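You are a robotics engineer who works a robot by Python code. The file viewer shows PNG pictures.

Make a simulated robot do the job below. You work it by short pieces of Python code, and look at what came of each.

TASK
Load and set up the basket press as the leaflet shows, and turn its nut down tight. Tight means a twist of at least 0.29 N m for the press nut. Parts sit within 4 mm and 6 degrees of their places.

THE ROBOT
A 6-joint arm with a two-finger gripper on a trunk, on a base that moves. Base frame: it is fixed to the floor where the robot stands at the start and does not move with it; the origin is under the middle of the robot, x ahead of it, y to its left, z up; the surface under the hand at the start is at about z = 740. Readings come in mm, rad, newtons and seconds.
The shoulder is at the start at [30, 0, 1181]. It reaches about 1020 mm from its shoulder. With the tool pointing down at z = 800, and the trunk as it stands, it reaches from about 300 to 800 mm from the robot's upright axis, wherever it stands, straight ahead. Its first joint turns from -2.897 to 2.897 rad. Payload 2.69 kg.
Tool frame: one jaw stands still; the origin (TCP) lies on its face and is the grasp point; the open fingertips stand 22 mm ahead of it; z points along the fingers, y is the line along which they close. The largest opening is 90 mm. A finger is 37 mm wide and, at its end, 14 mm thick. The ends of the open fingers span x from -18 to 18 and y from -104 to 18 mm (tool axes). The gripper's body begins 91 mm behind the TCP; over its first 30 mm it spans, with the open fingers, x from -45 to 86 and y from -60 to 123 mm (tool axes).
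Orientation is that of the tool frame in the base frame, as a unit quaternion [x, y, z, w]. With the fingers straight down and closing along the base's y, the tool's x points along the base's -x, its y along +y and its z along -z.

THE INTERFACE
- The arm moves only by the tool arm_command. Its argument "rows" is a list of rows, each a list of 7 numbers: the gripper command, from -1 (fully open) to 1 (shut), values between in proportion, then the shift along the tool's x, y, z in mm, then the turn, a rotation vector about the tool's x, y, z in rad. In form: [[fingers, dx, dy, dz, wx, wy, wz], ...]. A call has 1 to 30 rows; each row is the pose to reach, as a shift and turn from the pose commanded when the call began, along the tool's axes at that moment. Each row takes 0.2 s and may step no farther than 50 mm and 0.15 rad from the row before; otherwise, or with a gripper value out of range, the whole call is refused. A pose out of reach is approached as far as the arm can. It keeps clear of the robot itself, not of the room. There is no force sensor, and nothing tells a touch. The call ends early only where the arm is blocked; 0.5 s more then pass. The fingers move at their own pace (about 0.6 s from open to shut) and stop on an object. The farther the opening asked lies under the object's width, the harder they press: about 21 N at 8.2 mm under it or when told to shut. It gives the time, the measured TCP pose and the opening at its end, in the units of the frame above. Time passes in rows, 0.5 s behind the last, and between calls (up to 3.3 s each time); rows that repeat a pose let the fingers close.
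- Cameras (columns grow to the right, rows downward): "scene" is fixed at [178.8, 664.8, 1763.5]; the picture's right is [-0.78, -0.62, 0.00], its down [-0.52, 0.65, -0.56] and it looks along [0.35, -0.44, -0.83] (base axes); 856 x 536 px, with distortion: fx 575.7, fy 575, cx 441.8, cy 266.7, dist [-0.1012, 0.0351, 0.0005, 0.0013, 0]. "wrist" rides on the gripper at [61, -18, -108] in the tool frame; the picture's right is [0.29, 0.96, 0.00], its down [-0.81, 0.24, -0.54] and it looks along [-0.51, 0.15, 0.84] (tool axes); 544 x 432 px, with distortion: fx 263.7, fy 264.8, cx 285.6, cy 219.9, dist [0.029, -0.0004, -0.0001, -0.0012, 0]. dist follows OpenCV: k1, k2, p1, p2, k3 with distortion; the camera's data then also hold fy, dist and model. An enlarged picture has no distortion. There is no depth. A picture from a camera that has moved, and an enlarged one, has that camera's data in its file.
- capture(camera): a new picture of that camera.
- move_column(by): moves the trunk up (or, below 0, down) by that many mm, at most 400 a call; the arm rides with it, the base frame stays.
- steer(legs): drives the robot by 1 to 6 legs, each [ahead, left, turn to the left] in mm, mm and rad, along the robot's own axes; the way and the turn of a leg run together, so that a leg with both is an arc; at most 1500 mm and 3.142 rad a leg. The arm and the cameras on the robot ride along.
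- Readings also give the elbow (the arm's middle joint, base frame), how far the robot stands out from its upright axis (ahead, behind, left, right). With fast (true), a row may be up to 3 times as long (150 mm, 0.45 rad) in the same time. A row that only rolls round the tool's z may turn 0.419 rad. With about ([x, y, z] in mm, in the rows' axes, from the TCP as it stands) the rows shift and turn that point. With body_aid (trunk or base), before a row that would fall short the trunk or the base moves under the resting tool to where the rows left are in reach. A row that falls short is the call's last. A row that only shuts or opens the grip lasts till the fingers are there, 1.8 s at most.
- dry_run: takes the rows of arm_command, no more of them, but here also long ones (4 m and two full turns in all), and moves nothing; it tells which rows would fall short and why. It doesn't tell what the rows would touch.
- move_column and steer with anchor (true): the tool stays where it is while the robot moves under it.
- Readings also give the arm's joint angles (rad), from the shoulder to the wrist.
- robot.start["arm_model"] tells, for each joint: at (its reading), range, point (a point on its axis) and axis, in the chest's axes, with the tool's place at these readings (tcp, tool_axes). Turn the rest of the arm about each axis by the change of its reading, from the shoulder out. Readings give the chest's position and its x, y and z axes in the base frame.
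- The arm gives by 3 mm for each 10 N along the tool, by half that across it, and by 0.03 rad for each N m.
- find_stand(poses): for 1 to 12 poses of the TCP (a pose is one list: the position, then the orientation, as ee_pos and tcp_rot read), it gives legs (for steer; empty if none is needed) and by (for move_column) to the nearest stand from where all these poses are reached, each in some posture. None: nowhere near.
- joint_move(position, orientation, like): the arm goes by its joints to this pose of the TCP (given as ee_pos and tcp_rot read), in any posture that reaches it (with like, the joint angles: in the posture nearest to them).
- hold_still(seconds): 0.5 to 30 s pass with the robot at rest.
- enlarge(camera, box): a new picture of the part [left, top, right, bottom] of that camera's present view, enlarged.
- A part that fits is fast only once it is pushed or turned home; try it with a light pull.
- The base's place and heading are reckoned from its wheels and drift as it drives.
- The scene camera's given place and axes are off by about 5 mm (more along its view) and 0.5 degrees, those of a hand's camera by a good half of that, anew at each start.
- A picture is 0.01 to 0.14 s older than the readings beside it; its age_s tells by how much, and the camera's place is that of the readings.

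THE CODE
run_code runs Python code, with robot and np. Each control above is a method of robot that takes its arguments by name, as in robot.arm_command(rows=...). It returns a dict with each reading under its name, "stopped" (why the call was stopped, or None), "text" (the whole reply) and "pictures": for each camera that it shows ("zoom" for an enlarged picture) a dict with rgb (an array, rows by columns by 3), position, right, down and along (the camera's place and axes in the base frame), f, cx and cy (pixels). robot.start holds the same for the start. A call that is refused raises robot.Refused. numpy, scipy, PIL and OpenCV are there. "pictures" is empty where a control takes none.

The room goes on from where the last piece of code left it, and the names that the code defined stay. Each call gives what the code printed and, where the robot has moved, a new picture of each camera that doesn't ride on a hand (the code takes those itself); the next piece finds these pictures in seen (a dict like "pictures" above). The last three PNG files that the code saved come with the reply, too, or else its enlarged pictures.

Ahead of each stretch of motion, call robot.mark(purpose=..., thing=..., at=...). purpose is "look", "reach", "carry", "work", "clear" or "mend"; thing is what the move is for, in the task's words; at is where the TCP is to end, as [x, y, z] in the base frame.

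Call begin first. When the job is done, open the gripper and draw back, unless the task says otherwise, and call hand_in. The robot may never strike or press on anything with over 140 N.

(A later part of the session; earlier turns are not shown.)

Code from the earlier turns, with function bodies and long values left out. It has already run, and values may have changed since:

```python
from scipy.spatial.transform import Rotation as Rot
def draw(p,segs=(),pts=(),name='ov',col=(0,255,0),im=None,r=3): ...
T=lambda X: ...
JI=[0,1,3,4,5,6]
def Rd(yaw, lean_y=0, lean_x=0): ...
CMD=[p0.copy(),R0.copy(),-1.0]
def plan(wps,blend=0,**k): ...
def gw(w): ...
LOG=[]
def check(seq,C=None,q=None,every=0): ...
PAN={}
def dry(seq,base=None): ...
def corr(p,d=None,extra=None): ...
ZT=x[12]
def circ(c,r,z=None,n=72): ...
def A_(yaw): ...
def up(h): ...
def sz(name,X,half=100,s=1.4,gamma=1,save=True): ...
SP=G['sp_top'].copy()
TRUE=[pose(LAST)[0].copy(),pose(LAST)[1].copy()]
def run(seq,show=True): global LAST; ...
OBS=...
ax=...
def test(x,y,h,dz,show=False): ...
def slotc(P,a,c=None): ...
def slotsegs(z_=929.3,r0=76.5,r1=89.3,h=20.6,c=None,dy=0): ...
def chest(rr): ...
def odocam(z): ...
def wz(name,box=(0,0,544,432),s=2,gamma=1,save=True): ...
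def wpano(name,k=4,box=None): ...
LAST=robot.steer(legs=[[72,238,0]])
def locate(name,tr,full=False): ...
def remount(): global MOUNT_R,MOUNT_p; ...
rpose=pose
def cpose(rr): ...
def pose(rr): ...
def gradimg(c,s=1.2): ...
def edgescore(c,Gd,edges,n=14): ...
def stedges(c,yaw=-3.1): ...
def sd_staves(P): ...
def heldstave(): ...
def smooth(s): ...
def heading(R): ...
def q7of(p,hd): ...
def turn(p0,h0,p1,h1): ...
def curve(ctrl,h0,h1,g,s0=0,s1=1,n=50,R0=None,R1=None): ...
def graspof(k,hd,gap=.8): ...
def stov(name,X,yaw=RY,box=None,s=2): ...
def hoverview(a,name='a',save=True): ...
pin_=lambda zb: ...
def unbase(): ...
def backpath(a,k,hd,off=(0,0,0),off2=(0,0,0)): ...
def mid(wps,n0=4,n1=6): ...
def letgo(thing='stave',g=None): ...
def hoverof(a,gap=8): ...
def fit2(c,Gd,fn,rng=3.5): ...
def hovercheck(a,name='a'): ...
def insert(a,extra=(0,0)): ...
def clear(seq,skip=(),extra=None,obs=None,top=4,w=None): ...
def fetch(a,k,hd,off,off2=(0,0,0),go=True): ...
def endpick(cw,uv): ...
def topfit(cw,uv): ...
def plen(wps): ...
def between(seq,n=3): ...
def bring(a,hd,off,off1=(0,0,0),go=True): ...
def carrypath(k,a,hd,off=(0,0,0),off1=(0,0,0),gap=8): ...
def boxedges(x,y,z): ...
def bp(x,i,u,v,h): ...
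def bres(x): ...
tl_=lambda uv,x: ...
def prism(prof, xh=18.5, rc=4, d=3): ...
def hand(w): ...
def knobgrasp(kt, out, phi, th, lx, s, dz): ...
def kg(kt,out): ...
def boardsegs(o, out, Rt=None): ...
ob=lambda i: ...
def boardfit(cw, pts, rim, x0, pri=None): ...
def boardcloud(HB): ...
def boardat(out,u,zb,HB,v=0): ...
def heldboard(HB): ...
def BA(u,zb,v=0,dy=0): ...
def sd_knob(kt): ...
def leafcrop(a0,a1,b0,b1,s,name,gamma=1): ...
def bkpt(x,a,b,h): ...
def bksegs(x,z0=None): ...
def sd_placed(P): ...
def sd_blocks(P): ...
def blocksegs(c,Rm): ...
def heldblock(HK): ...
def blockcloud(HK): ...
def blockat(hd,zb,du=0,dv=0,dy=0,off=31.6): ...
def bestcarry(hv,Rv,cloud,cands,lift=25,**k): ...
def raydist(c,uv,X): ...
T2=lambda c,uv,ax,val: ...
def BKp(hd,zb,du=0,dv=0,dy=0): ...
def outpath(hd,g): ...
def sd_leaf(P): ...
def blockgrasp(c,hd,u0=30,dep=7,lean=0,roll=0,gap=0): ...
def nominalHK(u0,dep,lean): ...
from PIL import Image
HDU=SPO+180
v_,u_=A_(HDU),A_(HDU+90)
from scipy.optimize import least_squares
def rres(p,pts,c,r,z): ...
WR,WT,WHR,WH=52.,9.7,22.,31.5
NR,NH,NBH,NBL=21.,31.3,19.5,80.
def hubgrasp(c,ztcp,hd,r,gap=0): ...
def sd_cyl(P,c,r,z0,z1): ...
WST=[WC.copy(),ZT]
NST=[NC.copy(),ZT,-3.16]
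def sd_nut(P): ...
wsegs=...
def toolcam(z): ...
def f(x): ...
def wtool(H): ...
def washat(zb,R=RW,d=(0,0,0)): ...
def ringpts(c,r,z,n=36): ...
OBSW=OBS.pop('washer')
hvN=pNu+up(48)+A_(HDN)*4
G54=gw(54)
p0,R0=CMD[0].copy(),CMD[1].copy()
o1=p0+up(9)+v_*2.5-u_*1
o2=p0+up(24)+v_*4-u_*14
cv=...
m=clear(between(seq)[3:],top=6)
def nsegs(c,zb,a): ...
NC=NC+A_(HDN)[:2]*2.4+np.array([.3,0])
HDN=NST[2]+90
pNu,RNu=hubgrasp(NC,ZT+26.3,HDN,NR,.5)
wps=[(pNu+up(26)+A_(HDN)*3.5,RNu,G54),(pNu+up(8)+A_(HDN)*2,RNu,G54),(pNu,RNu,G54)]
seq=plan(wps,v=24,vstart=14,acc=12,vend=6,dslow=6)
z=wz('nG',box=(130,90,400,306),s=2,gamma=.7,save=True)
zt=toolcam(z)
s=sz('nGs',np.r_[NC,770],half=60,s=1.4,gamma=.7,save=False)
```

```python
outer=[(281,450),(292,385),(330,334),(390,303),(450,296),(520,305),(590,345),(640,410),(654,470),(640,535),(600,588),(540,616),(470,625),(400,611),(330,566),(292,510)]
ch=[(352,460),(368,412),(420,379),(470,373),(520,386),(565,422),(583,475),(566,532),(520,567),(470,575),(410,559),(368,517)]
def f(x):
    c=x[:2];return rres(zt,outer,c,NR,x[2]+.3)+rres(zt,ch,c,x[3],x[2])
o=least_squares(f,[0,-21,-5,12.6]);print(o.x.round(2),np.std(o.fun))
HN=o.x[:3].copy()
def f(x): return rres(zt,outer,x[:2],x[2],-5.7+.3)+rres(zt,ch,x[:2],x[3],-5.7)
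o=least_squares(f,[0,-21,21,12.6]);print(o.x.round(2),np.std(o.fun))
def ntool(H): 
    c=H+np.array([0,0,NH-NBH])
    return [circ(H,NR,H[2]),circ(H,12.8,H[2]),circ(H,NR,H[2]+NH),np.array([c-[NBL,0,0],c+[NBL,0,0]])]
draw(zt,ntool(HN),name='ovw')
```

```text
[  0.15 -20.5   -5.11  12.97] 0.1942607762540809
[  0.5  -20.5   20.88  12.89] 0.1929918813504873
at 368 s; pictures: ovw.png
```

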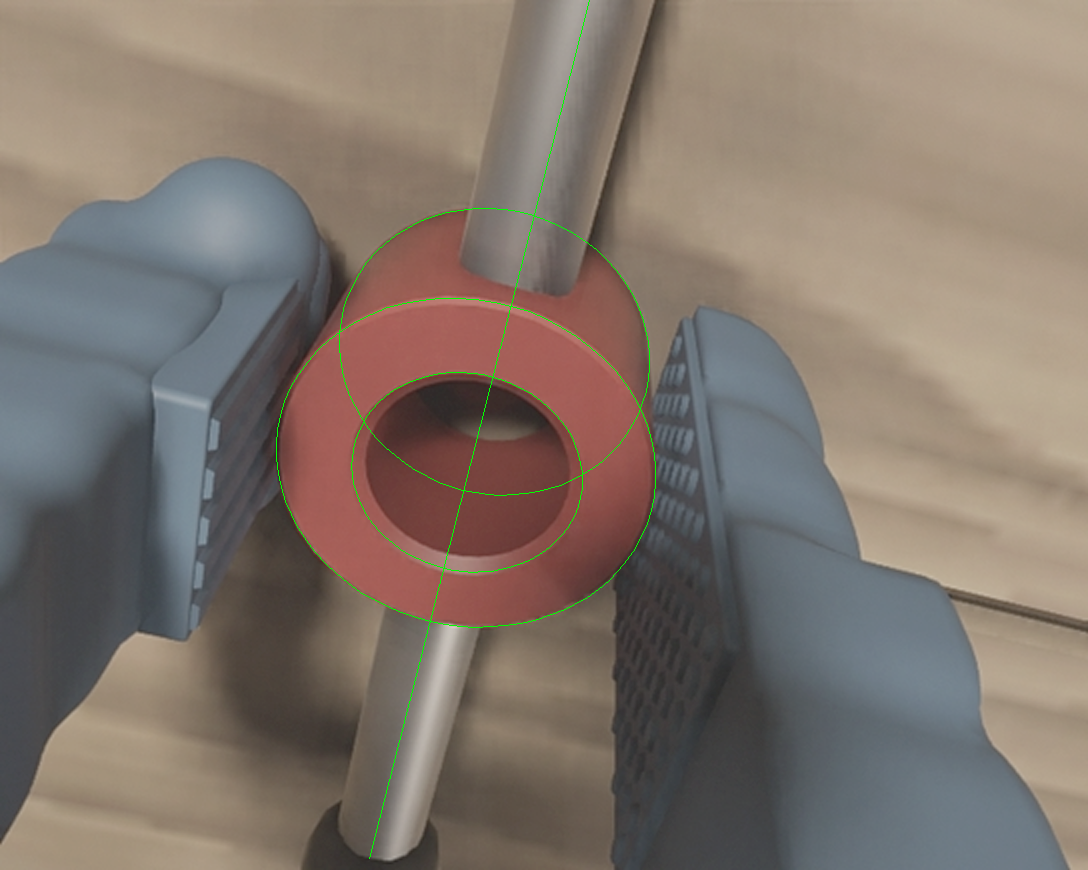

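```python
HN=np.array([.3,-20.8,-5.4]);SPN=np.r_[SP[:2],0]+np.array([.2,.1,0])
def nutat(zb,hd,d=(0,0,0)):
    R=Rd(hd);return SPN+up(zb+NH)+np.array(d)-R@HN,R,1
cb=HN+np.array([0,0,NH-NBH])
ncloud=np.vstack([ringpts(HN,r,HN[2]+NH) for r in (12,16,21)]+[cb+np.array([x,y,zz]) for x in np.arange(-92,93,4) for y,zz in((0,11),(11,0),(-11,0)) if abs(x)>24])
OBSN=OBS.pop('nut');WST[1]=1003.5
H0=228.
hv,Rv,_=nutat(1058.6+6,H0);p0,R0=CMD[0].copy(),CMD[1].copy();p1=p0+up(35)
wps=[(p1,R0,1)]+curve([p1,p1+np.array((0,0,190)),np.array((440,-270,1165)),hv+np.array((-5,-25,55)),hv],HDN,H0,1,.0,.93)
seq=plan(wps,v=44,vstart=8,dstart=10,acc=9,vend=7,dslow=10,w=.145);print(len(seq),plen(wps).round())
m=clear(between(seq)[9:],extra=ncloud,top=5);check(seq)
for s_ in seq: print(s_[0].round(),round(heading(s_[1])))
print(dry(seq))
```

```text
27 706.0
clearance [(('held', 'spindle'), 6.3, 71), (('fix', 'spindle'), 14.5, 71), (('jaw', 'spindle'), 21.7, 71), (('held', 'washer'), 29.6, 71), (('fix', 'washer'), 33.5, 71)]
n 27 ik err 0.0001 max dq [0.07 0.1  0.1  0.   0.03 0.12] qmin [ 0.48  0.23  0.6  -0.01  0.79 -2.97] qmax [ 1.16  1.51  2.11 -0.    1.04 -1.09] end [ 0.48  0.25  2.11 -0.01  0.79 -2.89]
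[ 405. -451.  772.] 86
[ 405. -451.  781.] 86
[ 405. -451.  797.] 86
[ 406. -450.  821.] 89
[ 406. -446.  854.] 94
[ 408. -435.  892.] 101
[ 411. -421.  925.] 109
[ 414. -405.  954.] 117
[ 417. -387.  978.] 125
[ 420. -368. 1000.] 132
[ 424. -348. 1020.] 140
[ 427. -327. 1037.] 148
[ 431. -305. 1053.] 155
[ 434. -282. 1067.] 163
[ 438. -257. 1080.] 171
[ 442. -232. 1091.] 179
[ 447. -206. 1101.] -174
[ 451. -177. 1110.] -166
[ 456. -147. 1117.] -158
[ 461. -113. 1122.] -151
[ 467.  -75. 1124.] -143
[ 473.  -36. 1121.] -136
[ 477.   -6. 1116.] -132
[ 480.   15. 1108.] -132
[ 482.   26. 1100.] -132
[ 483.   31. 1095.] -132
[ 483.   34. 1090.] -132
every row is in reach
at 368 s; pictures: scene
```

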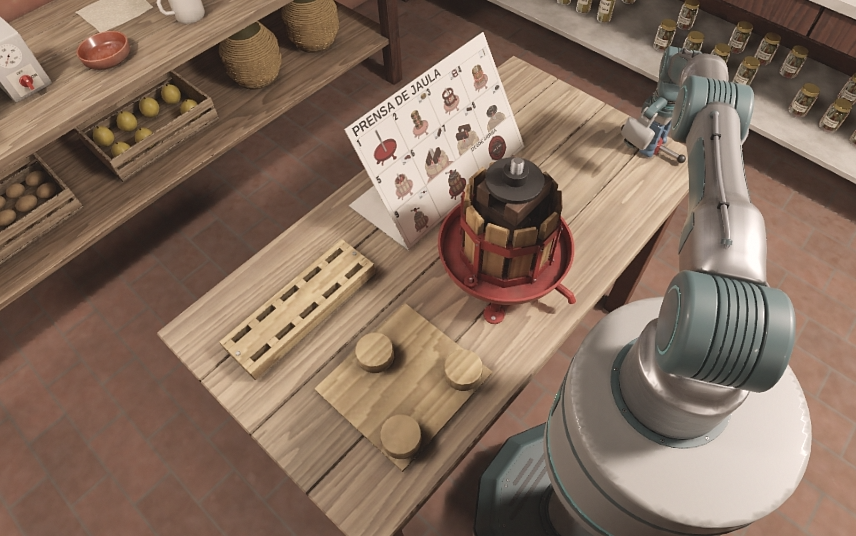

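```python
wps=[(p1,R0,1)]+curve([p1,p1+np.array((0,0,190)),np.array((440,-270,1165)),hv+np.array((-5,-25,55)),hv],HDN,H0,1,.0,.985)
seq=plan(wps,v=44,vstart=8,dstart=10,acc=9,vend=7,dslow=10,w=.145);check(seq)
robot.mark(purpose='carry',thing='press nut',at=list(nutat(1052,H0)[0]))
rr=run(seq[:4])
if rr['grip_width']>40.5 and not rr['stopped']:
    rr=run(seq[4:])
def nutpics(tag,half=60):
    z=wz('n'+tag,box=(130,90,400,306),s=2,gamma=.7,save=False);zt=toolcam(z)
    im=draw(zt,ntool(HN+[0,.3,0]),name=None)
    im=draw(z,[circ(np.r_[SP[:2],1058.6],8),circ(np.r_[SP[:2],1055.6],11)],name='ovw',col=(255,255,0),im=im)
    s=sz('ns'+tag,np.r_[SP[:2],1060],half=half,s=1.4,gamma=.7,save=False)
    p,R=pose(LAST);im=draw(s,[c@R.T+p for c in ntool(HN)],name=None)
    im=draw(s,[circ(SP,22,1035)],name='ovs',col=(255,255,0),im=im);return z,s
z,s=nutpics('V')
```

```text
n 26 ik err 0.0001 max dq [0.07 0.1  0.11 0.   0.03 0.12] qmin [ 0.48  0.23  0.6  -0.01  0.79 -2.9 ] qmax [ 1.16  1.51  2.11 -0.    1.04 -1.09] end [ 0.48  0.25  2.11 -0.01  0.79 -2.89]
t 369.2 n 4 pos [ 405.75 -449.47  822.69] err [ 0.21  0.76 -0.08] [ 6.  0. -5.] cum [ 0.21  0.76 -0.08] [ 6.  0. -5.] grip 41.6 q [ 1.16  1.38  0.73  0.    1.04 -1.14]
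t 374.5 n 22 pos [ 483.82   36.75 1091.56] err [0.43 2.4  1.06] [-1. -2. -0.] cum [0.43 2.4  1.06] [-1. -2. -0.] grip 41.6 q [ 0.49  0.24  2.12  0.    0.78 -2.9 ]
at 375 s; pictures: scene, ovw.png, ovs.png
```

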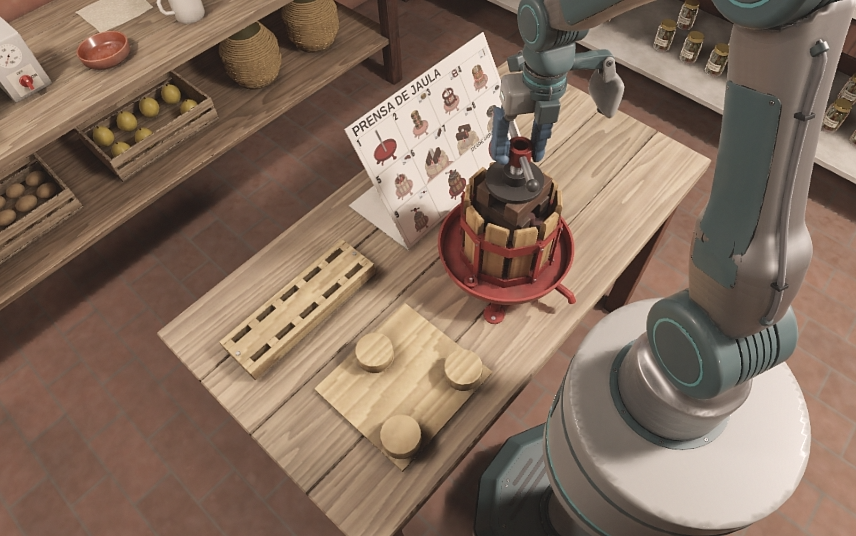

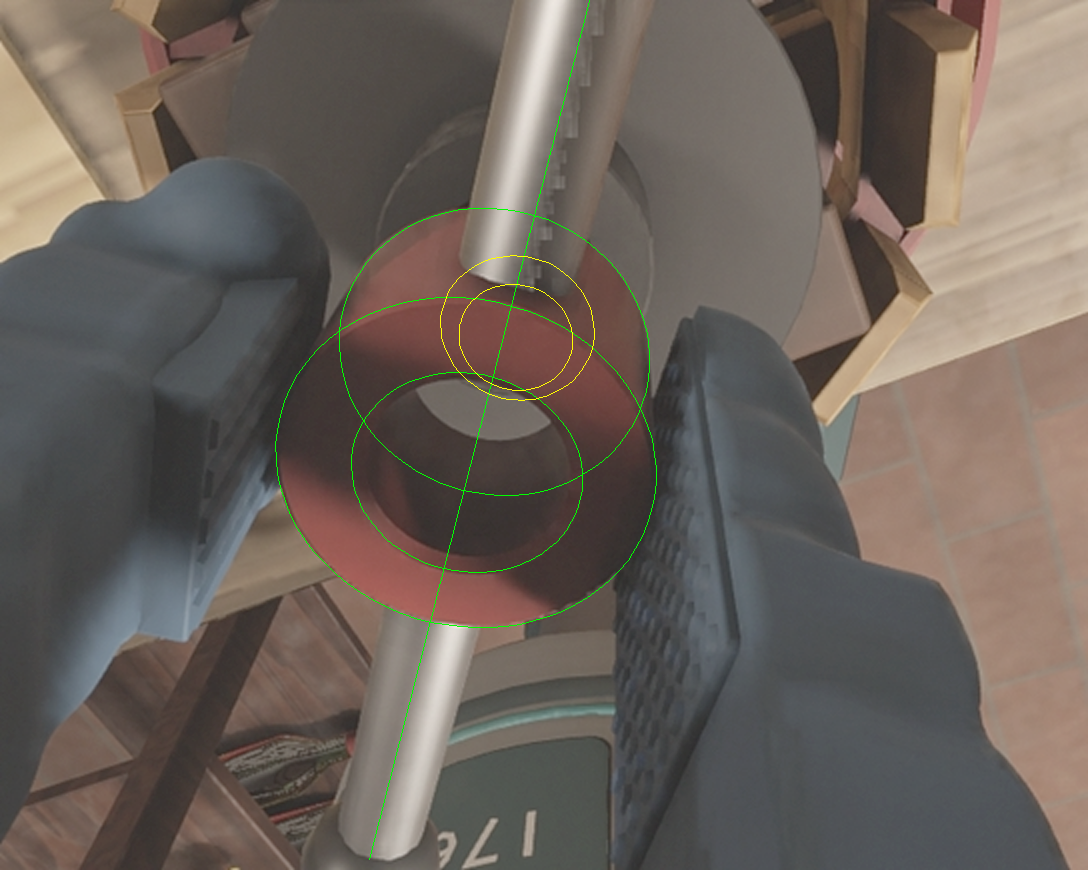

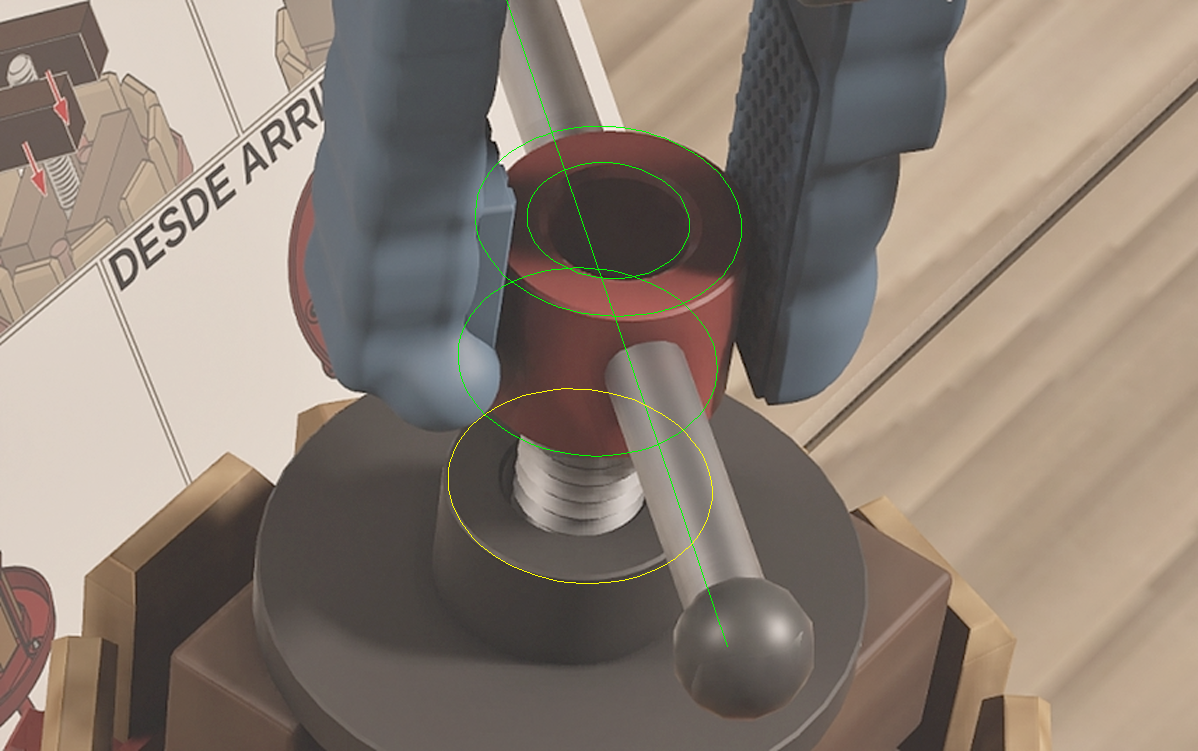

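```python
seq=[nutat(zb,H0) for zb in (1059,1054.5,1051.5)]
robot.mark(purpose='carry',thing='press nut',at=list(seq[-1][0]))
rr=run(seq)
def nutpics(tag,half=60):
    z=wz('n'+tag,box=(130,90,400,306),s=2,gamma=.7,save=False);zt=toolcam(z)
    im=draw(zt,ntool(HN+[0,.3,0]),name='ovw')
    s=sz('ns'+tag,np.r_[SP[:2],1060],half=half,s=1.4,gamma=.7,save=False)
    p,R=CMD[0],CMD[1];im=draw(s,[c@R.T+p for c in ntool(HN)],name=None)
    im=draw(s,[circ(SP+np.r_[.8,np.zeros(len(SP)-1)],22,1035)],name='ovs',col=(255,255,0),im=im);return z,s
z,s=nutpics('D');print(LAST['ee_pos'],rpose(LAST)[0])
```

```text
t 375.4 n 3 pos [ 484.87   34.82 1079.44] err [1.48 0.47 2.04] [-0. -1. -2.] cum [1.48 0.47 2.04] [-0. -1. -2.] grip 41.6 q [ 0.49  0.26  2.12  0.    0.76 -2.9 ]
[485.3, 34.5, 1079.7] [ 485.28   34.12 1079.7 ]
at 375 s; pictures: scene, ovw.png, ovs.png
```

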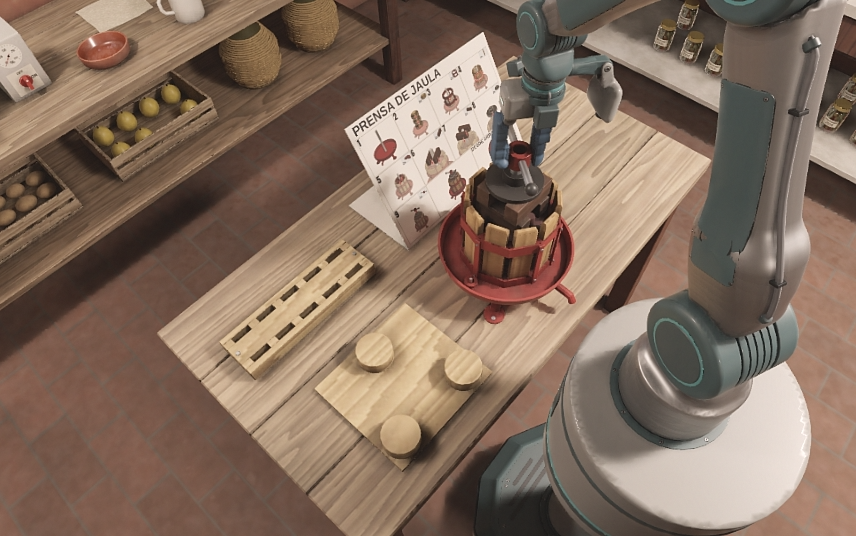

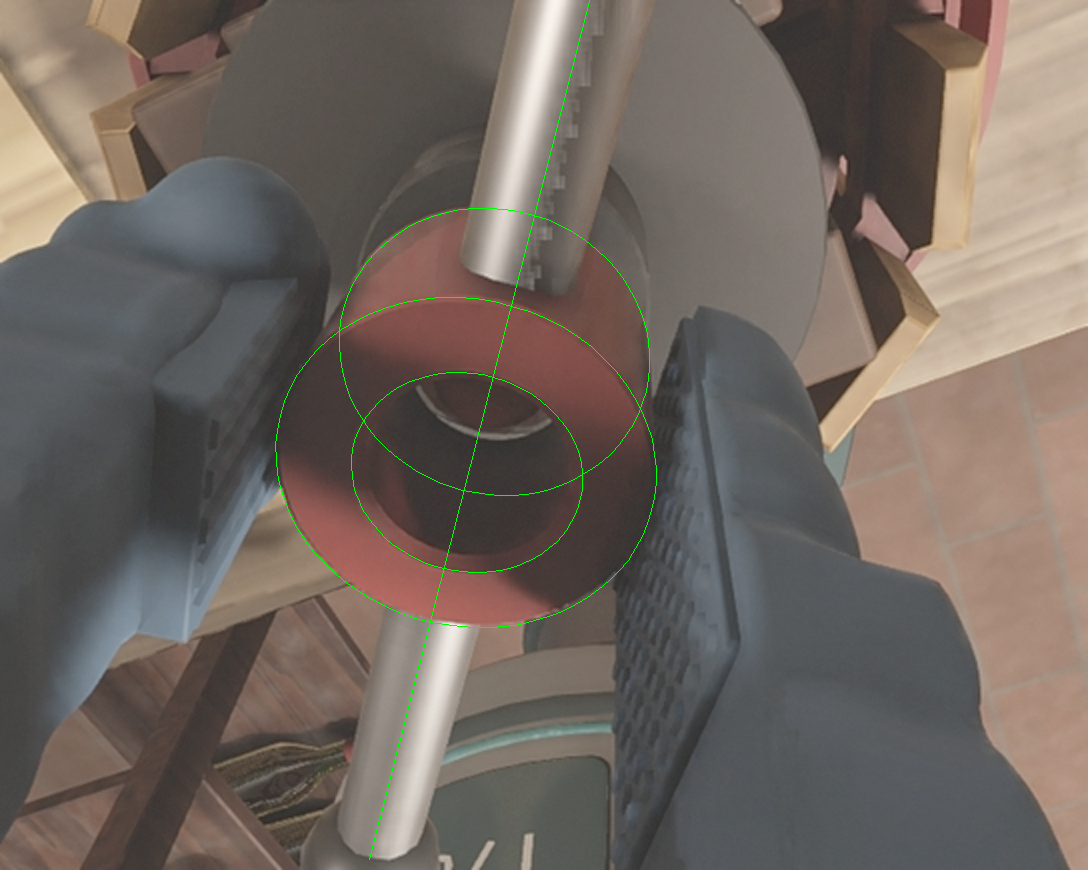

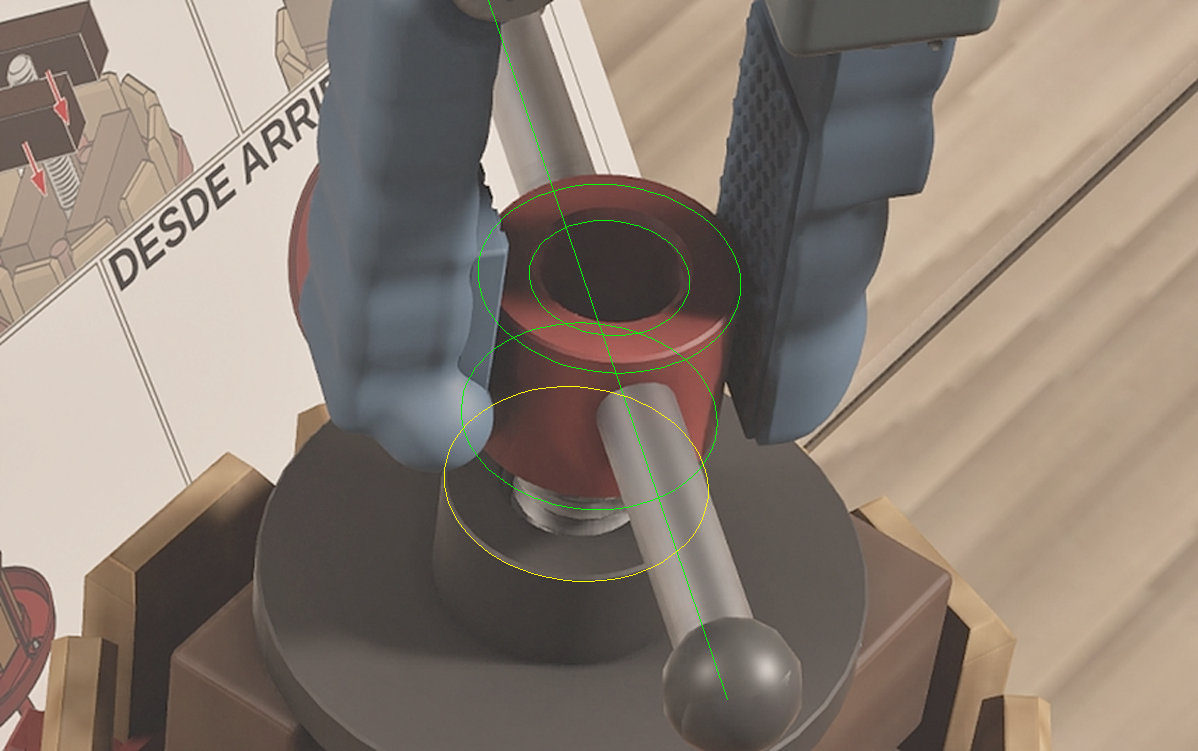

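```python
def screw(deg,dz,step=.25,g=1):
    global LAST
    th=np.radians(deg);n=int(np.ceil(abs(th)/step))
    if n>3:
        n+=1;wv=np.ones(n);wv[0]=wv[-1]=.5;fr=np.cumsum(wv)/wv.sum()
    else: fr=np.arange(1,n+1)/n
    rows=[[g,0,0,float(dz*f),0,0,float(th*f)] for f in fr]
    rr=robot.arm_command(rows=rows,about=[float(a) for a in HN]);LAST=rr;LOG.append({k:v for k,v in rr.items() if k!='pictures'})
    p,R=CMD[0],CMD[1];R2=R@Rot.from_rotvec([0,0,th]).as_matrix();p2=p+R@(HN+[0,0,dz])-R2@HN
    CMD[:]=[p2,R2,g];TRUE[0]=p2.copy();TRUE[1]=R2.copy()
    p,R=pose(rr);print('t',rr['time'],'n',n,'pos',p,'err',p-CMD[0],(Rot.from_matrix(R@CMD[1].T).as_rotvec()*1000).round(0),'grip',rr['grip_width'],'q',np.array(rr['joint angles'])[JI],rr['stopped'])
    return rr
print(TRUE[0]-CMD[0])
robot.mark(purpose='work',thing='press nut',at=list(nutat(1049.5,H0-180)[0]))
try:
    rr=screw(180,2.2,.25)
except robot.Refused as e:
    print('refused',e);rr=screw(180,2.2,.148)
z,s=nutpics('T1')
```

```text
[ 0.  0. -0.]
refused row 2 steps farther than a row can; nothing moved
t 380.4 n 23 pos [ 512.33   64.35 1077.65] err [ 0.66 -0.51  2.45] [-2. -2.  1.] grip 41.6 q [ 0.4   0.29  2.09 -0.    0.76  0.34] None
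at 380 s; pictures: scene, ovw.png, ovs.png
```

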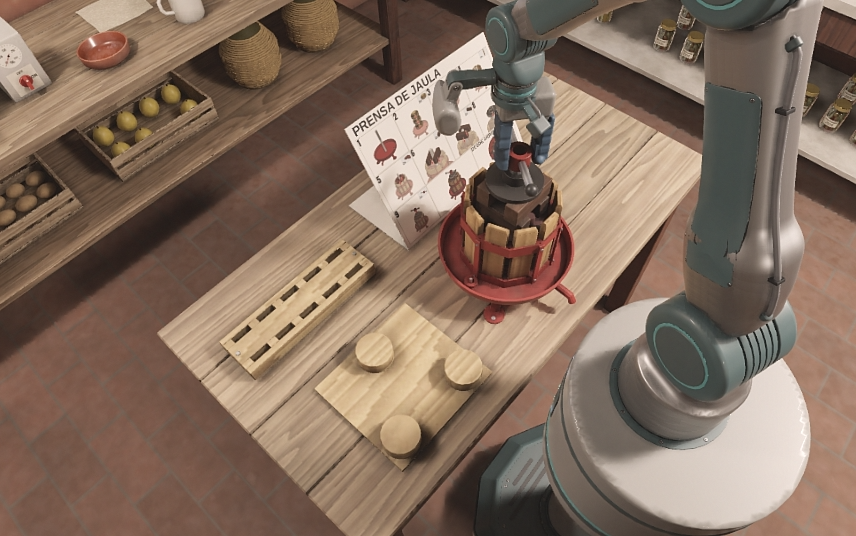

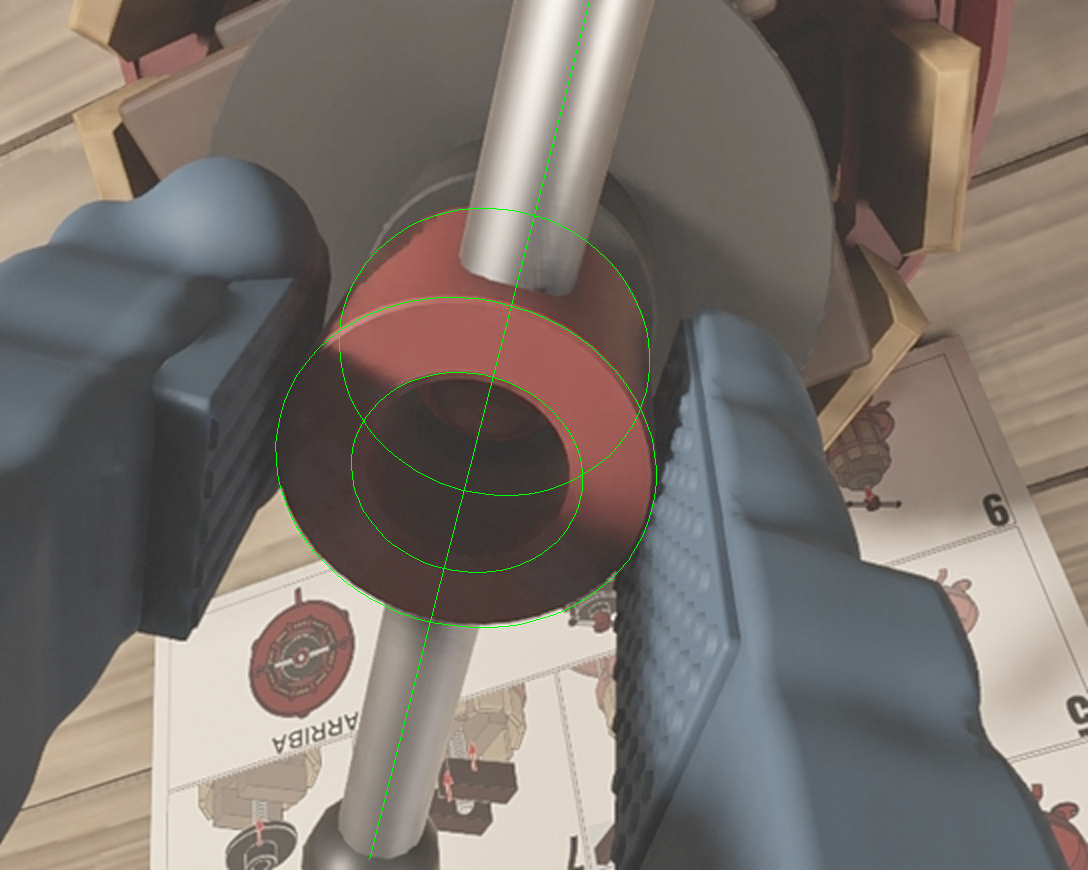

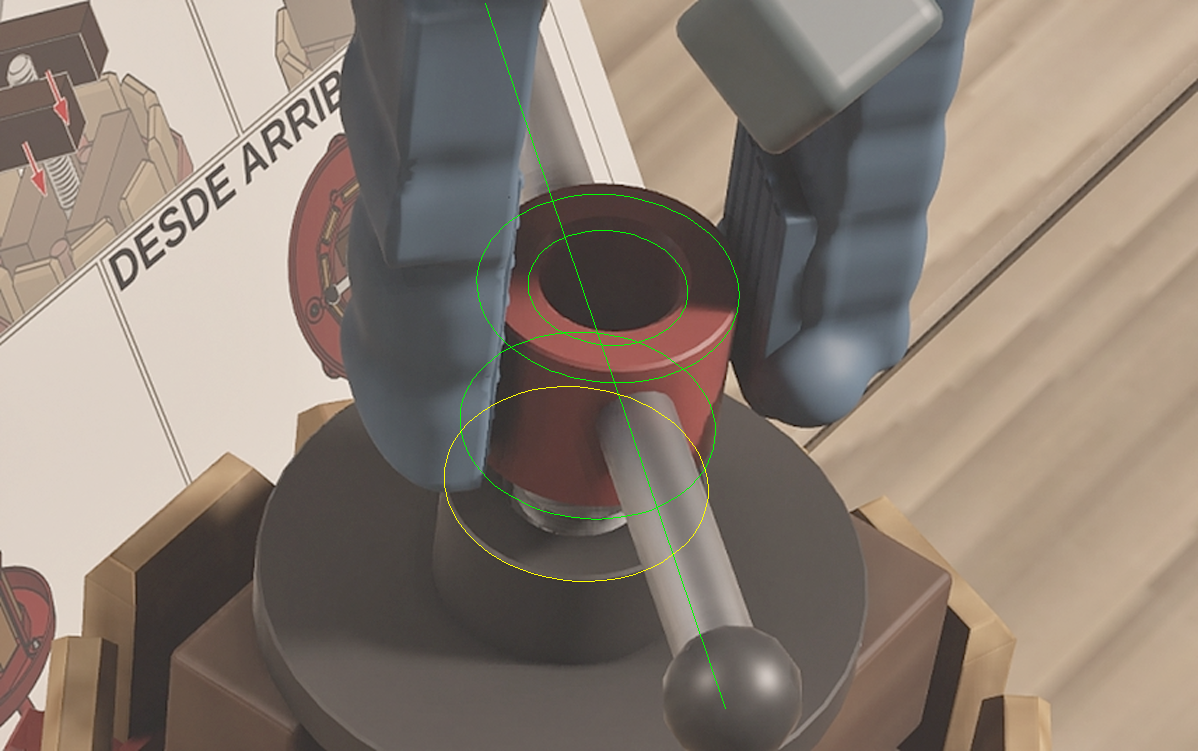

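```python
sA=sz('gA',np.r_[SP[:2],1058],half=36,s=1.6,gamma=.6,save=False);wA=wz('gAw',s=2,gamma=.6,save=False)
robot.mark(purpose='work',thing='press nut',at=list(nutat(1050.8,H0-270)[0]))
rr=screw(90,-1.5,.148)
sB=sz('gB',np.r_[SP[:2],1058],half=36,s=1.6,gamma=.6,save=True);wB=wz('gBw',s=2,gamma=.6,save=True)
Image.fromarray(sA['rgb']).save('gA.png')
```

```text
t 383.1 n 12 pos [ 513.89   34.9  1076.52] err [ 1.1  -0.56 -0.18] [ 2.  1. -3.] grip 41.6 q [0.46 0.32 2.04 0.   0.78 1.84] None
at 383 s; pictures: scene, gB.png, gBw.png, gA.png
```

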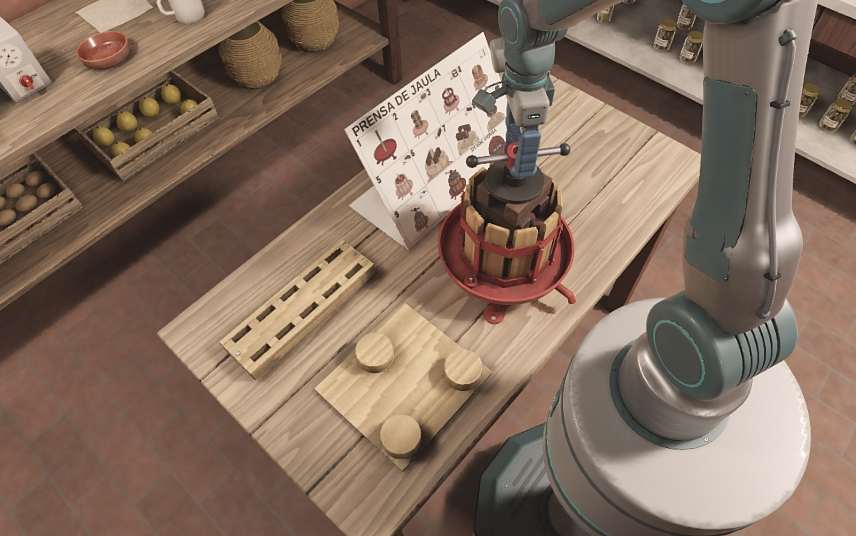

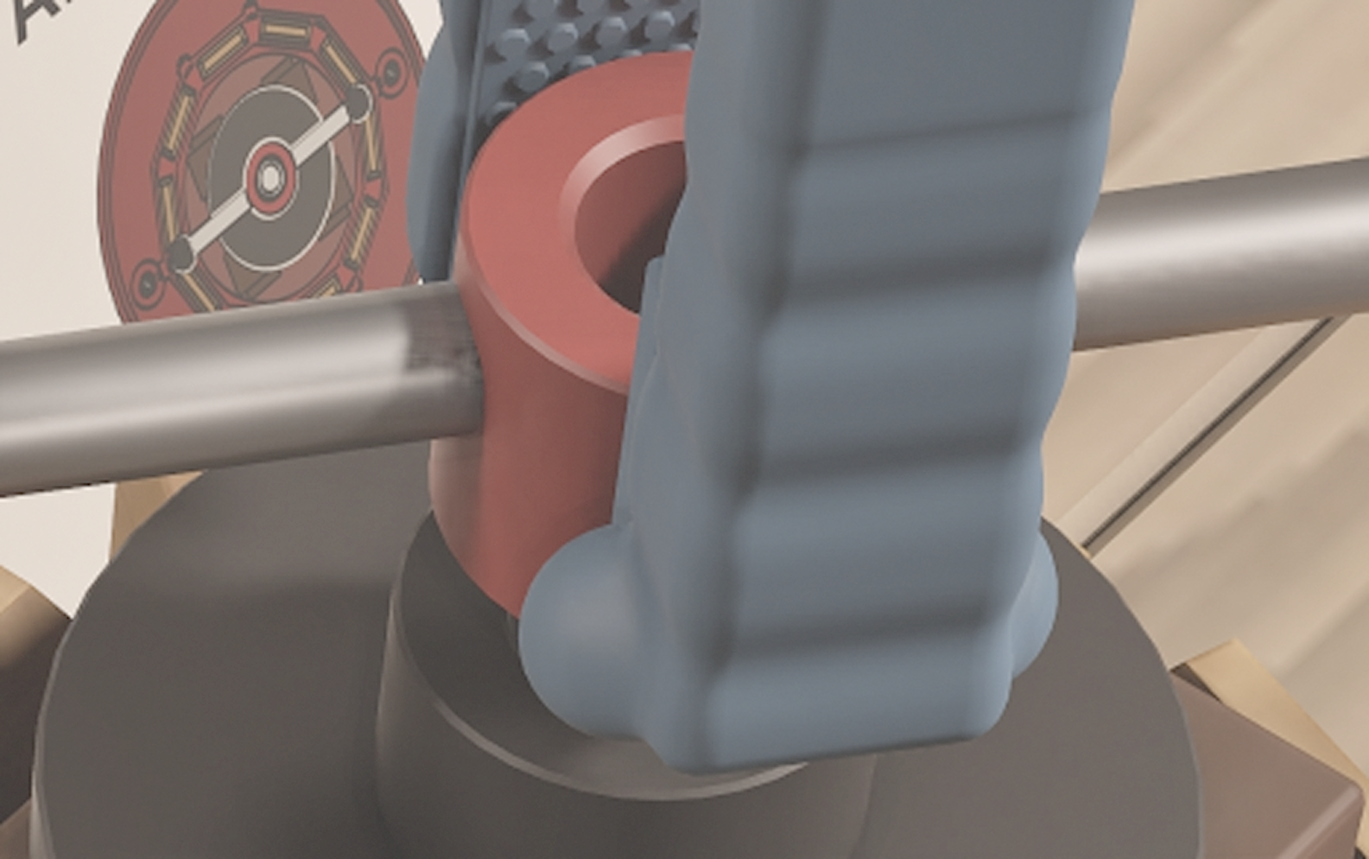

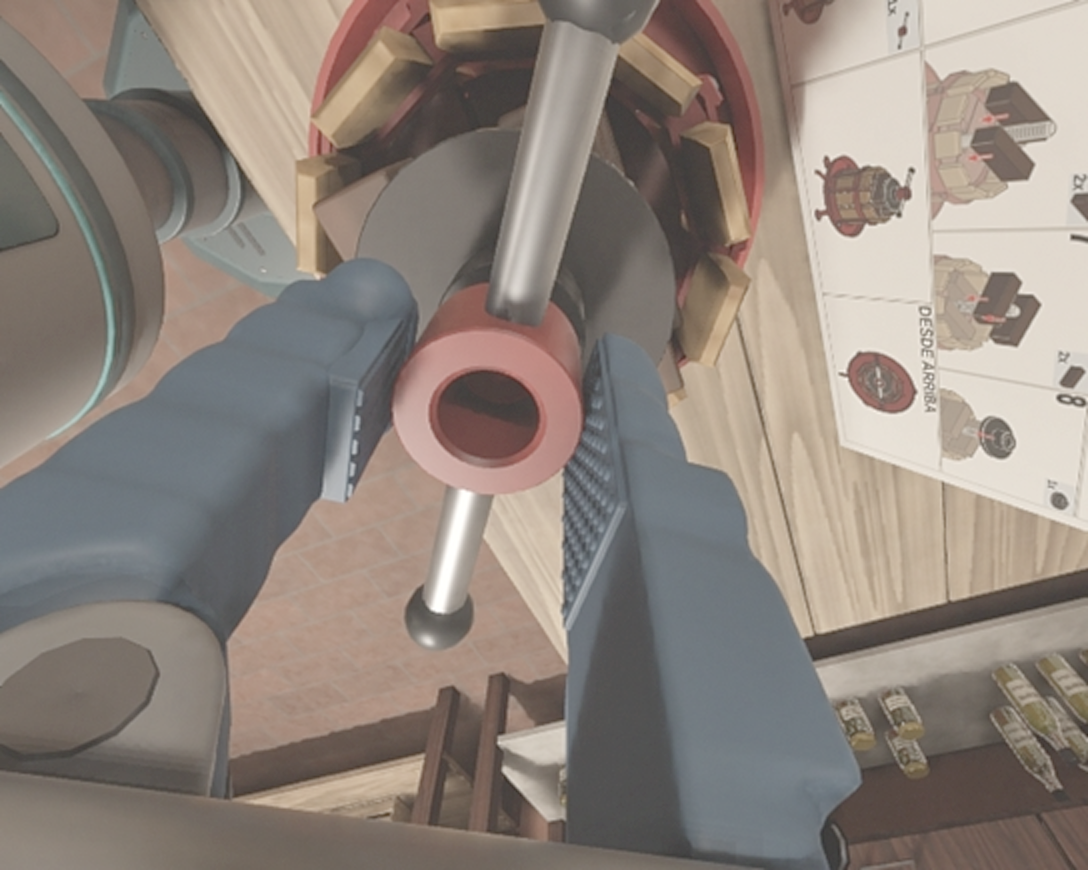

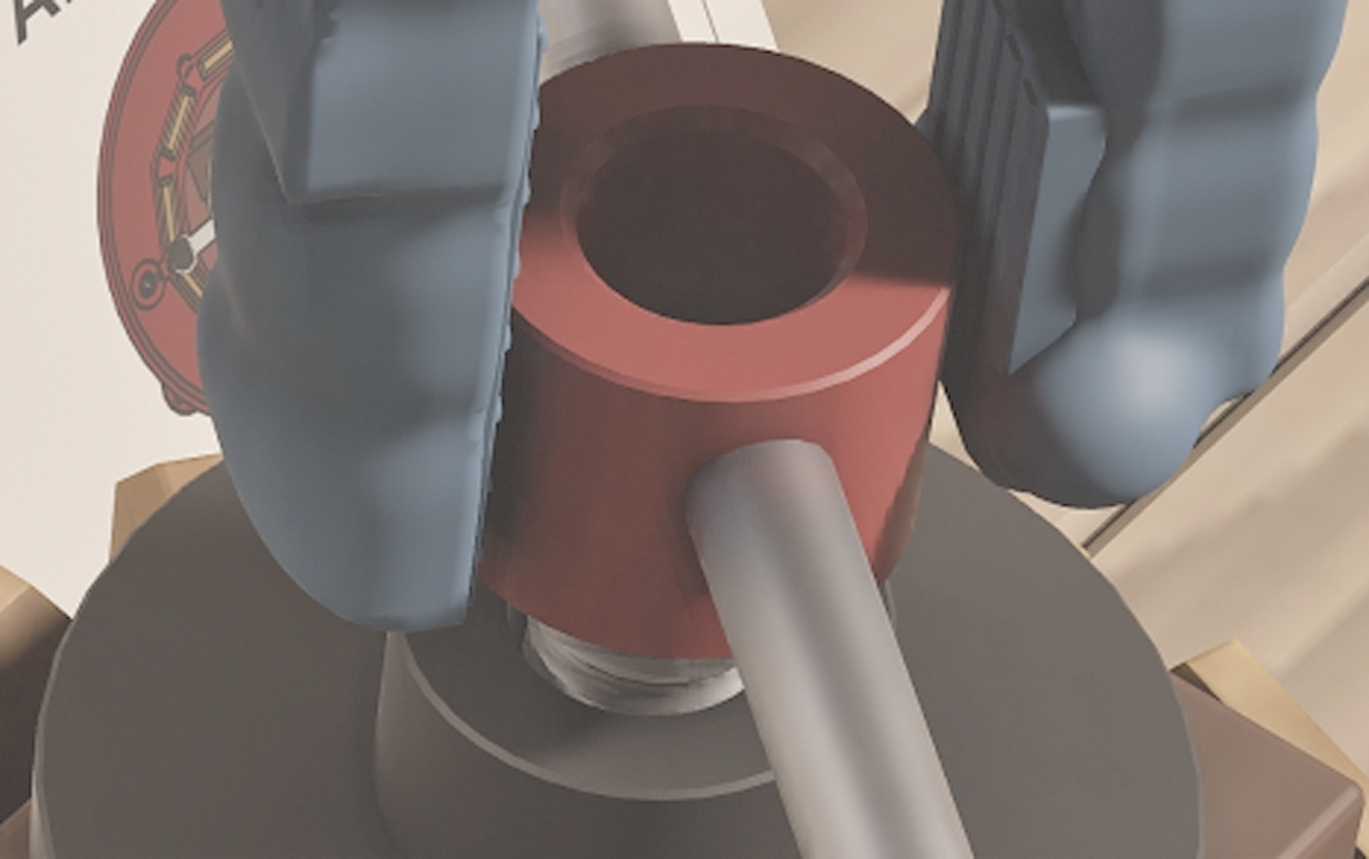

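```python
ntop=[(545,77),(600,54),(680,42),(760,47),(850,76),(915,122),(950,180),(957,240),(930,313),(870,372),(800,396),(740,402),(660,393),(580,365),(520,322)]
nch=[(561,205),(585,150),(640,113),(700,104),(770,113),(835,153),(866,220)]
nbot=[(483,578),(530,617),(590,645),(660,658),(720,657),(885,578),(910,535)]
wtop=[(405,672),(450,727),(520,771),(600,795),(680,800),(760,787)]
def f(x): return rres(sA,ntop,SP[:2]+x[:2],NR-.2,x[2]-.3)+rres(sA,nch,SP[:2]+x[:2],12.9,x[2])+rres(sA,nbot,SP[:2]+x[:2],NR-.2,x[3]+.3)
A0=np.array([np.cos(np.radians(117.4)),np.sin(np.radians(117.4))]);A1=np.array([A0[1],-A0[0]])
o=least_squares(lambda y:f(np.r_[A1*y[0],y[1:]]),[0,1083,1052]);print(o.x.round(2),np.std(o.fun));nA=o.x.copy()
s3=corr(PAN['wDs3'])
hubo=[(365,520),(385,425),(450,355),(540,317),(860,373),(920,440),(950,530),(930,620),(860,690),(780,725),(680,737),(560,720),(460,670),(390,595)]
holeo=[(487,505),(500,455),(525,428),(500,555),(540,597),(600,627),(670,637),(740,628),(800,590),(828,530)]
for off in(-1,0,1):
    o=least_squares(lambda y:rres(s3,hubo,SP[:2]+A1*y[0]+A0*off,y[2],y[1]-.4)+rres(s3,holeo,SP[:2]+A1*y[0]+A0*off,y[3],y[1]),[0,1035,22,13]);print(off,o.x.round(2),np.std(o.fun))
tp=[(593,300),(610,255),(660,229),(705,224),(770,245),(805,290),(795,345),(750,374),(700,381),(640,365),(605,335)]
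o=least_squares(lambda y:rres(s3,tp,SP[:2]+A1*y[0],y[2],y[1]),[0,1058,8]);print('spindle top',o.x.round(2),np.std(o.fun))
H=hand(0);P=np.vstack([H['fix'],H['jaw']])
for z0,z1 in[(-25,-10),(-10,-3),(-3,8),(8,22)]:
    m=(P[:,2]>=z0)&(P[:,2]<=z1);Q=P[m];print(z0,z1,Q.min(0),Q.max(0))
print(H['jaw'][:,2].max(),hand(52)['jaw'][:,2].max(),hand(25)['jaw'][:,2].max())
import matplotlib;matplotlib.use('Agg');import matplotlib.pyplot as plt
fig,ax=plt.subplots(1,2,figsize=(12,6))
for w,c in((0,'b'),(25,'g'),(52,'r')):
    J=hand(w)['jaw'];ax[0].plot(J[:,1],-J[:,2],c+'.',ms=2)
ax[0].plot(H['fix'][:,1],-H['fix'][:,2],'k.',ms=2);ax[0].axis('equal');ax[0].grid()
m=P[:,2]>-10;ax[1].plot(P[m,0],P[m,1],'k.');ax[1].axis('equal');ax[1].grid();fig.savefig('hand.png')
```

```text
[   0.07 1083.62 1051.76] 0.2285195334950637
-1 [   0.97 1034.88   22.13   12.77] 0.13863415184931294
0 [   0.96 1035.92   22.09   12.75] 0.13833972115958718
1 [   0.95 1036.97   22.06   12.73] 0.13804538447852996
spindle top [   0.11 1058.52    7.94] 0.05136977592184284
-25 -10 [-18.5  -42.3  -24.93] [ 18.5   18.   -10.09]
-10 -3 [-21.88 -33.66  -9.48] [21.77 18.   -3.09]
-3 8 [-23.28 -30.85  -2.84] [23.08 18.    8.  ]
8 22 [-20.72 -20.11   8.08] [20.47 18.   22.  ]
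10.875907074095593 14.95303295490396 16.031616011115418
Traceback (most recent call last):
  File "code225", line 19, in <module>
    import matplotlib;matplotlib.use('Agg');import matplotlib.pyplot as plt
    ^^^^^^^^^^^^^^^^^
ModuleNotFoundError: No module named 'matplotlib'
at 383 s; pictures: none, as the robot has not moved
```

```python
from PIL import ImageDraw
im=Image.new('RGB',(1200,700),'white');d=ImageDraw.Draw(im)
for w,c in((0,'blue'),(48,'red')):
    for p in hand(w)['jaw']:
        x,y=450+p[1]*5,520+p[2]*5;d.ellipse([x-1,y-1,x+1,y+1],fill=c)
for p in H['fix']:
    x,y=450+p[1]*5,520+p[2]*5;d.ellipse([x-1,y-1,x+1,y+1],fill='black')
d.line([0,520,700,520],fill='green')
for p in P[(P[:,2]>-8)]:
    x,y=950+p[0]*6,350+p[1]*6;d.ellipse([x-2,y-2,x+2,y+2],fill='black')
im.save('hand.png')
FC=np.array([0,-7.,0])
def barangle(Pw,zc,phi0):
    # most clockwise angle that the hand forces on the arm now near phi0
    Q=Pw-np.r_[SP[:2],zc];Q=Q[np.abs(Q[:,2])<11]
    r=np.hypot(Q[:,0],Q[:,1]);a=np.degrees(np.arctan2(Q[:,1],Q[:,0]));a=(a-phi0+180)%360-180+phi0
    best=(1e9,None,0)
    m=(np.abs(Q[:,2])<7)&(r<80)
    if m.any():
        ab=a[m]-np.degrees(np.arcsin(np.sqrt(49-Q[m,2]**2)/r[m]));i=ab.argmin();best=(ab[i],'bar',r[m][i])
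    rb=np.sqrt(121-Q[:,2]**2);c=(r**2+6400-rb**2)/(160*r);m=c<1
    if m.any():
        ab=a[m]-np.degrees(np.arccos(c[m]));i=ab.argmin()
        if ab[i]<best[0]:best=(ab[i],'ball',np.degrees(np.arcsin((80-r[m][i])/rb[m][i])))
    return best
for RC in(57,60):
    out=[];cl=1e9
    for hd in range(0,360,15):
        R=Rd(hd);p=np.r_[SP[:2],1070]+A_(0)*RC-R@FC;Pw=P@R.T+p;b=barangle(Pw,1070,-30)
        m=Pw[:,2]<1083;cl=min(cl,np.linalg.norm(Pw[m,:2]-SP[:2],axis=1).min()-21)
        out.append((hd,round(float(b[0])),b[1],round(float(b[2]))))
    print(RC,'hub clearance',round(cl,1),out)
```

```text
57 hub clearance 5.1 [(0, -34, 'bar', 38), (15, -36, 'bar', 44), (30, -36, 'bar', 51), (45, -34, 'bar', 55), (60, -33, 'bar', 37), (75, -36, 'bar', 44), (90, -36, 'bar', 47), (105, -35, 'bar', 55), (120, -32, 'bar', 61), (135, -32, 'bar', 48), (150, -32, 'bar', 52), (165, -33, 'bar', 34), (180, -38, 'bar', 37), (195, -40, 'bar', 45), (210, -39, 'bar', 49), (225, -36, 'bar', 57), (240, -36, 'bar', 35), (255, -39, 'bar', 39), (270, -40, 'bar', 46), (285, -38, 'bar', 54), (300, -35, 'bar', 61), (315, -32, 'bar', 65), (330, -32, 'bar', 47), (345, -32, 'bar', 50)]
60 hub clearance 8.1 [(0, -31, 'bar', 40), (15, -34, 'bar', 47), (30, -34, 'bar', 54), (45, -33, 'bar', 58), (60, -30, 'bar', 40), (75, -33, 'bar', 46), (90, -34, 'bar', 50), (105, -33, 'bar', 57), (120, -31, 'bar', 64), (135, -30, 'bar', 50), (150, -30, 'bar', 54), (165, -30, 'bar', 37), (180, -35, 'bar', 40), (195, -37, 'bar', 47), (210, -36, 'bar', 55), (225, -35, 'bar', 60), (240, -33, 'bar', 38), (255, -36, 'bar', 44), (270, -37, 'bar', 49), (285, -36, 'bar', 57), (300, -33, 'bar', 64), (315, -30, 'bar', 68), (330, -30, 'bar', 50), (345, -31, 'bar', 53)]
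at 383 s; pictures: hand.png
```

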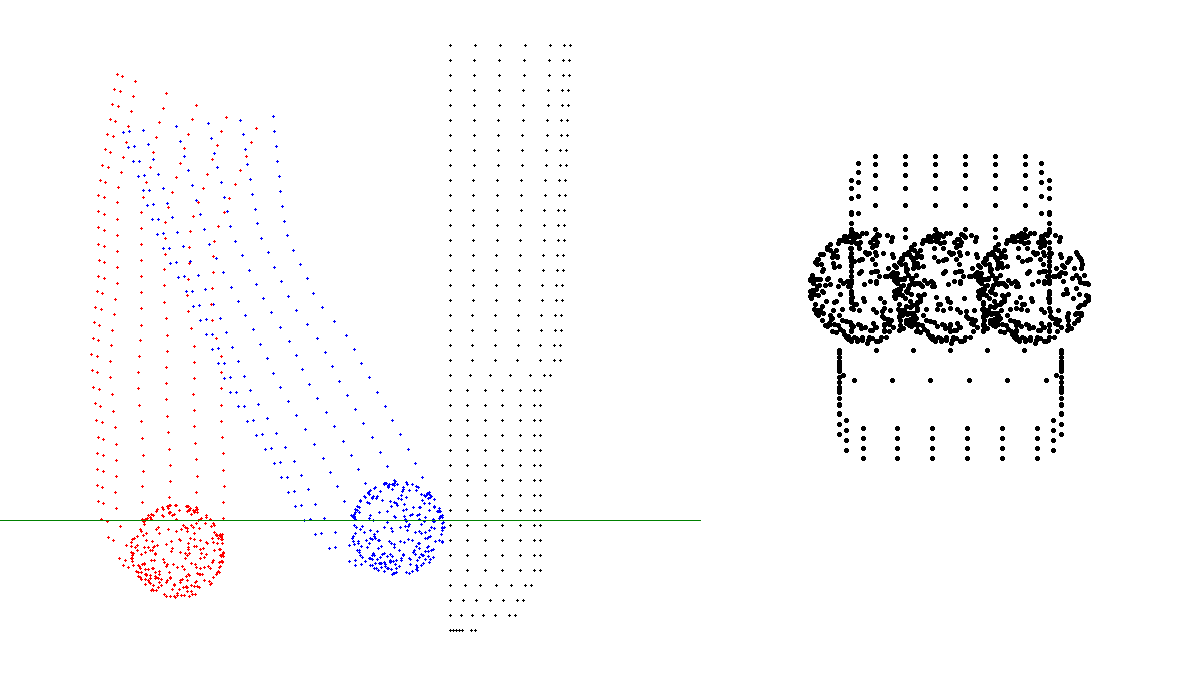

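```python
FC=np.array([0,-8.,0]);RC=62.
NST[:]=[SP[:2].copy(),1050.8,48.];NH=32.;NBH=20.;WST[1]=1004.2;OBS['nut']=OBSN
def crankpose(al,hd,zb):
    R=Rd(hd);return SPN+up(zb+NBH-2)+A_(al)*RC-R@FC,R,1
p0,R0=CMD[0].copy(),CMD[1].copy();h0=heading(R0);ex,ey=A_(h0+90),A_(h0);G48=gw(48)
pe=crankpose(274,h0,1050.8)[0];print(h0,(pe-p0)@ex,(pe-p0)@ey,(pe-p0)[2])
seq=[(p0+up(a)+ex*b+ey*c,R0,g) for a,b,c,g in[(9,-1,1.8,G48),(23,-8,2.5,G48),(30,-21,10,G48),(30,-33,21,1),(27,-40,30,1),(19,-42,33,1),(5,-43,33,1)]]+[(pe+up(3),R0,1),(pe,R0,1)]
b=between(seq)
m1=clear(b[:15],w=48,top=3);m2=clear(b[15:],w=15,top=3)
if min(m1,m2)>.2:
    rr=letgo('press nut',G48)
    robot.mark(purpose='reach',thing='press nut',at=list(pe))
    rr=run(seq)
    sC=sz('gC',np.r_[SP[:2],1058],half=75,s=1.4,gamma=.7,save=False)
    draw(sC,nsegs(SP,1050.8,48),name='ovs')
    wC=wz('gCw',s=2,gamma=.7,save=False);draw(wC,nsegs(SP,1050.8,48),name='ovw')
```

```text
-41.99999999999998 -42.76881896845788 31.79906762099634 -7.899999999999864
clearance [(('fix', 'nut'), 0.5, 0), (('jaw', 'nut'), 1.5, 2), (('fix', 'spindle'), 10.6, 0)]
clearance [(('jaw', 'nut'), 1.8, 11), (('jaw', 'spindle'), 21.5, 11), (('jaw', 'washer'), 24.2, 11)]
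t 384.0 n 1 pos [ 512.52   35.05 1077.82] err [-0.27 -0.42  1.12] [ 2.  2. -3.] cum [-0.27 -0.42  1.12] [ 2.  2. -3.] grip 47.7 q [0.46 0.32 2.04 0.   0.78 1.84]
t 386.3 n 9 pos [ 506.45  -16.47 1067.73] err [-1.35  1.13 -1.07] [-2.  2. -3.] cum [-1.35  1.13 -1.07] [-2.  2. -3.] grip 0.3 q [ 0.56  0.37  1.99 -0.    0.78  1.75]
at 386 s; pictures: scene, ovs.png, ovw.png
```

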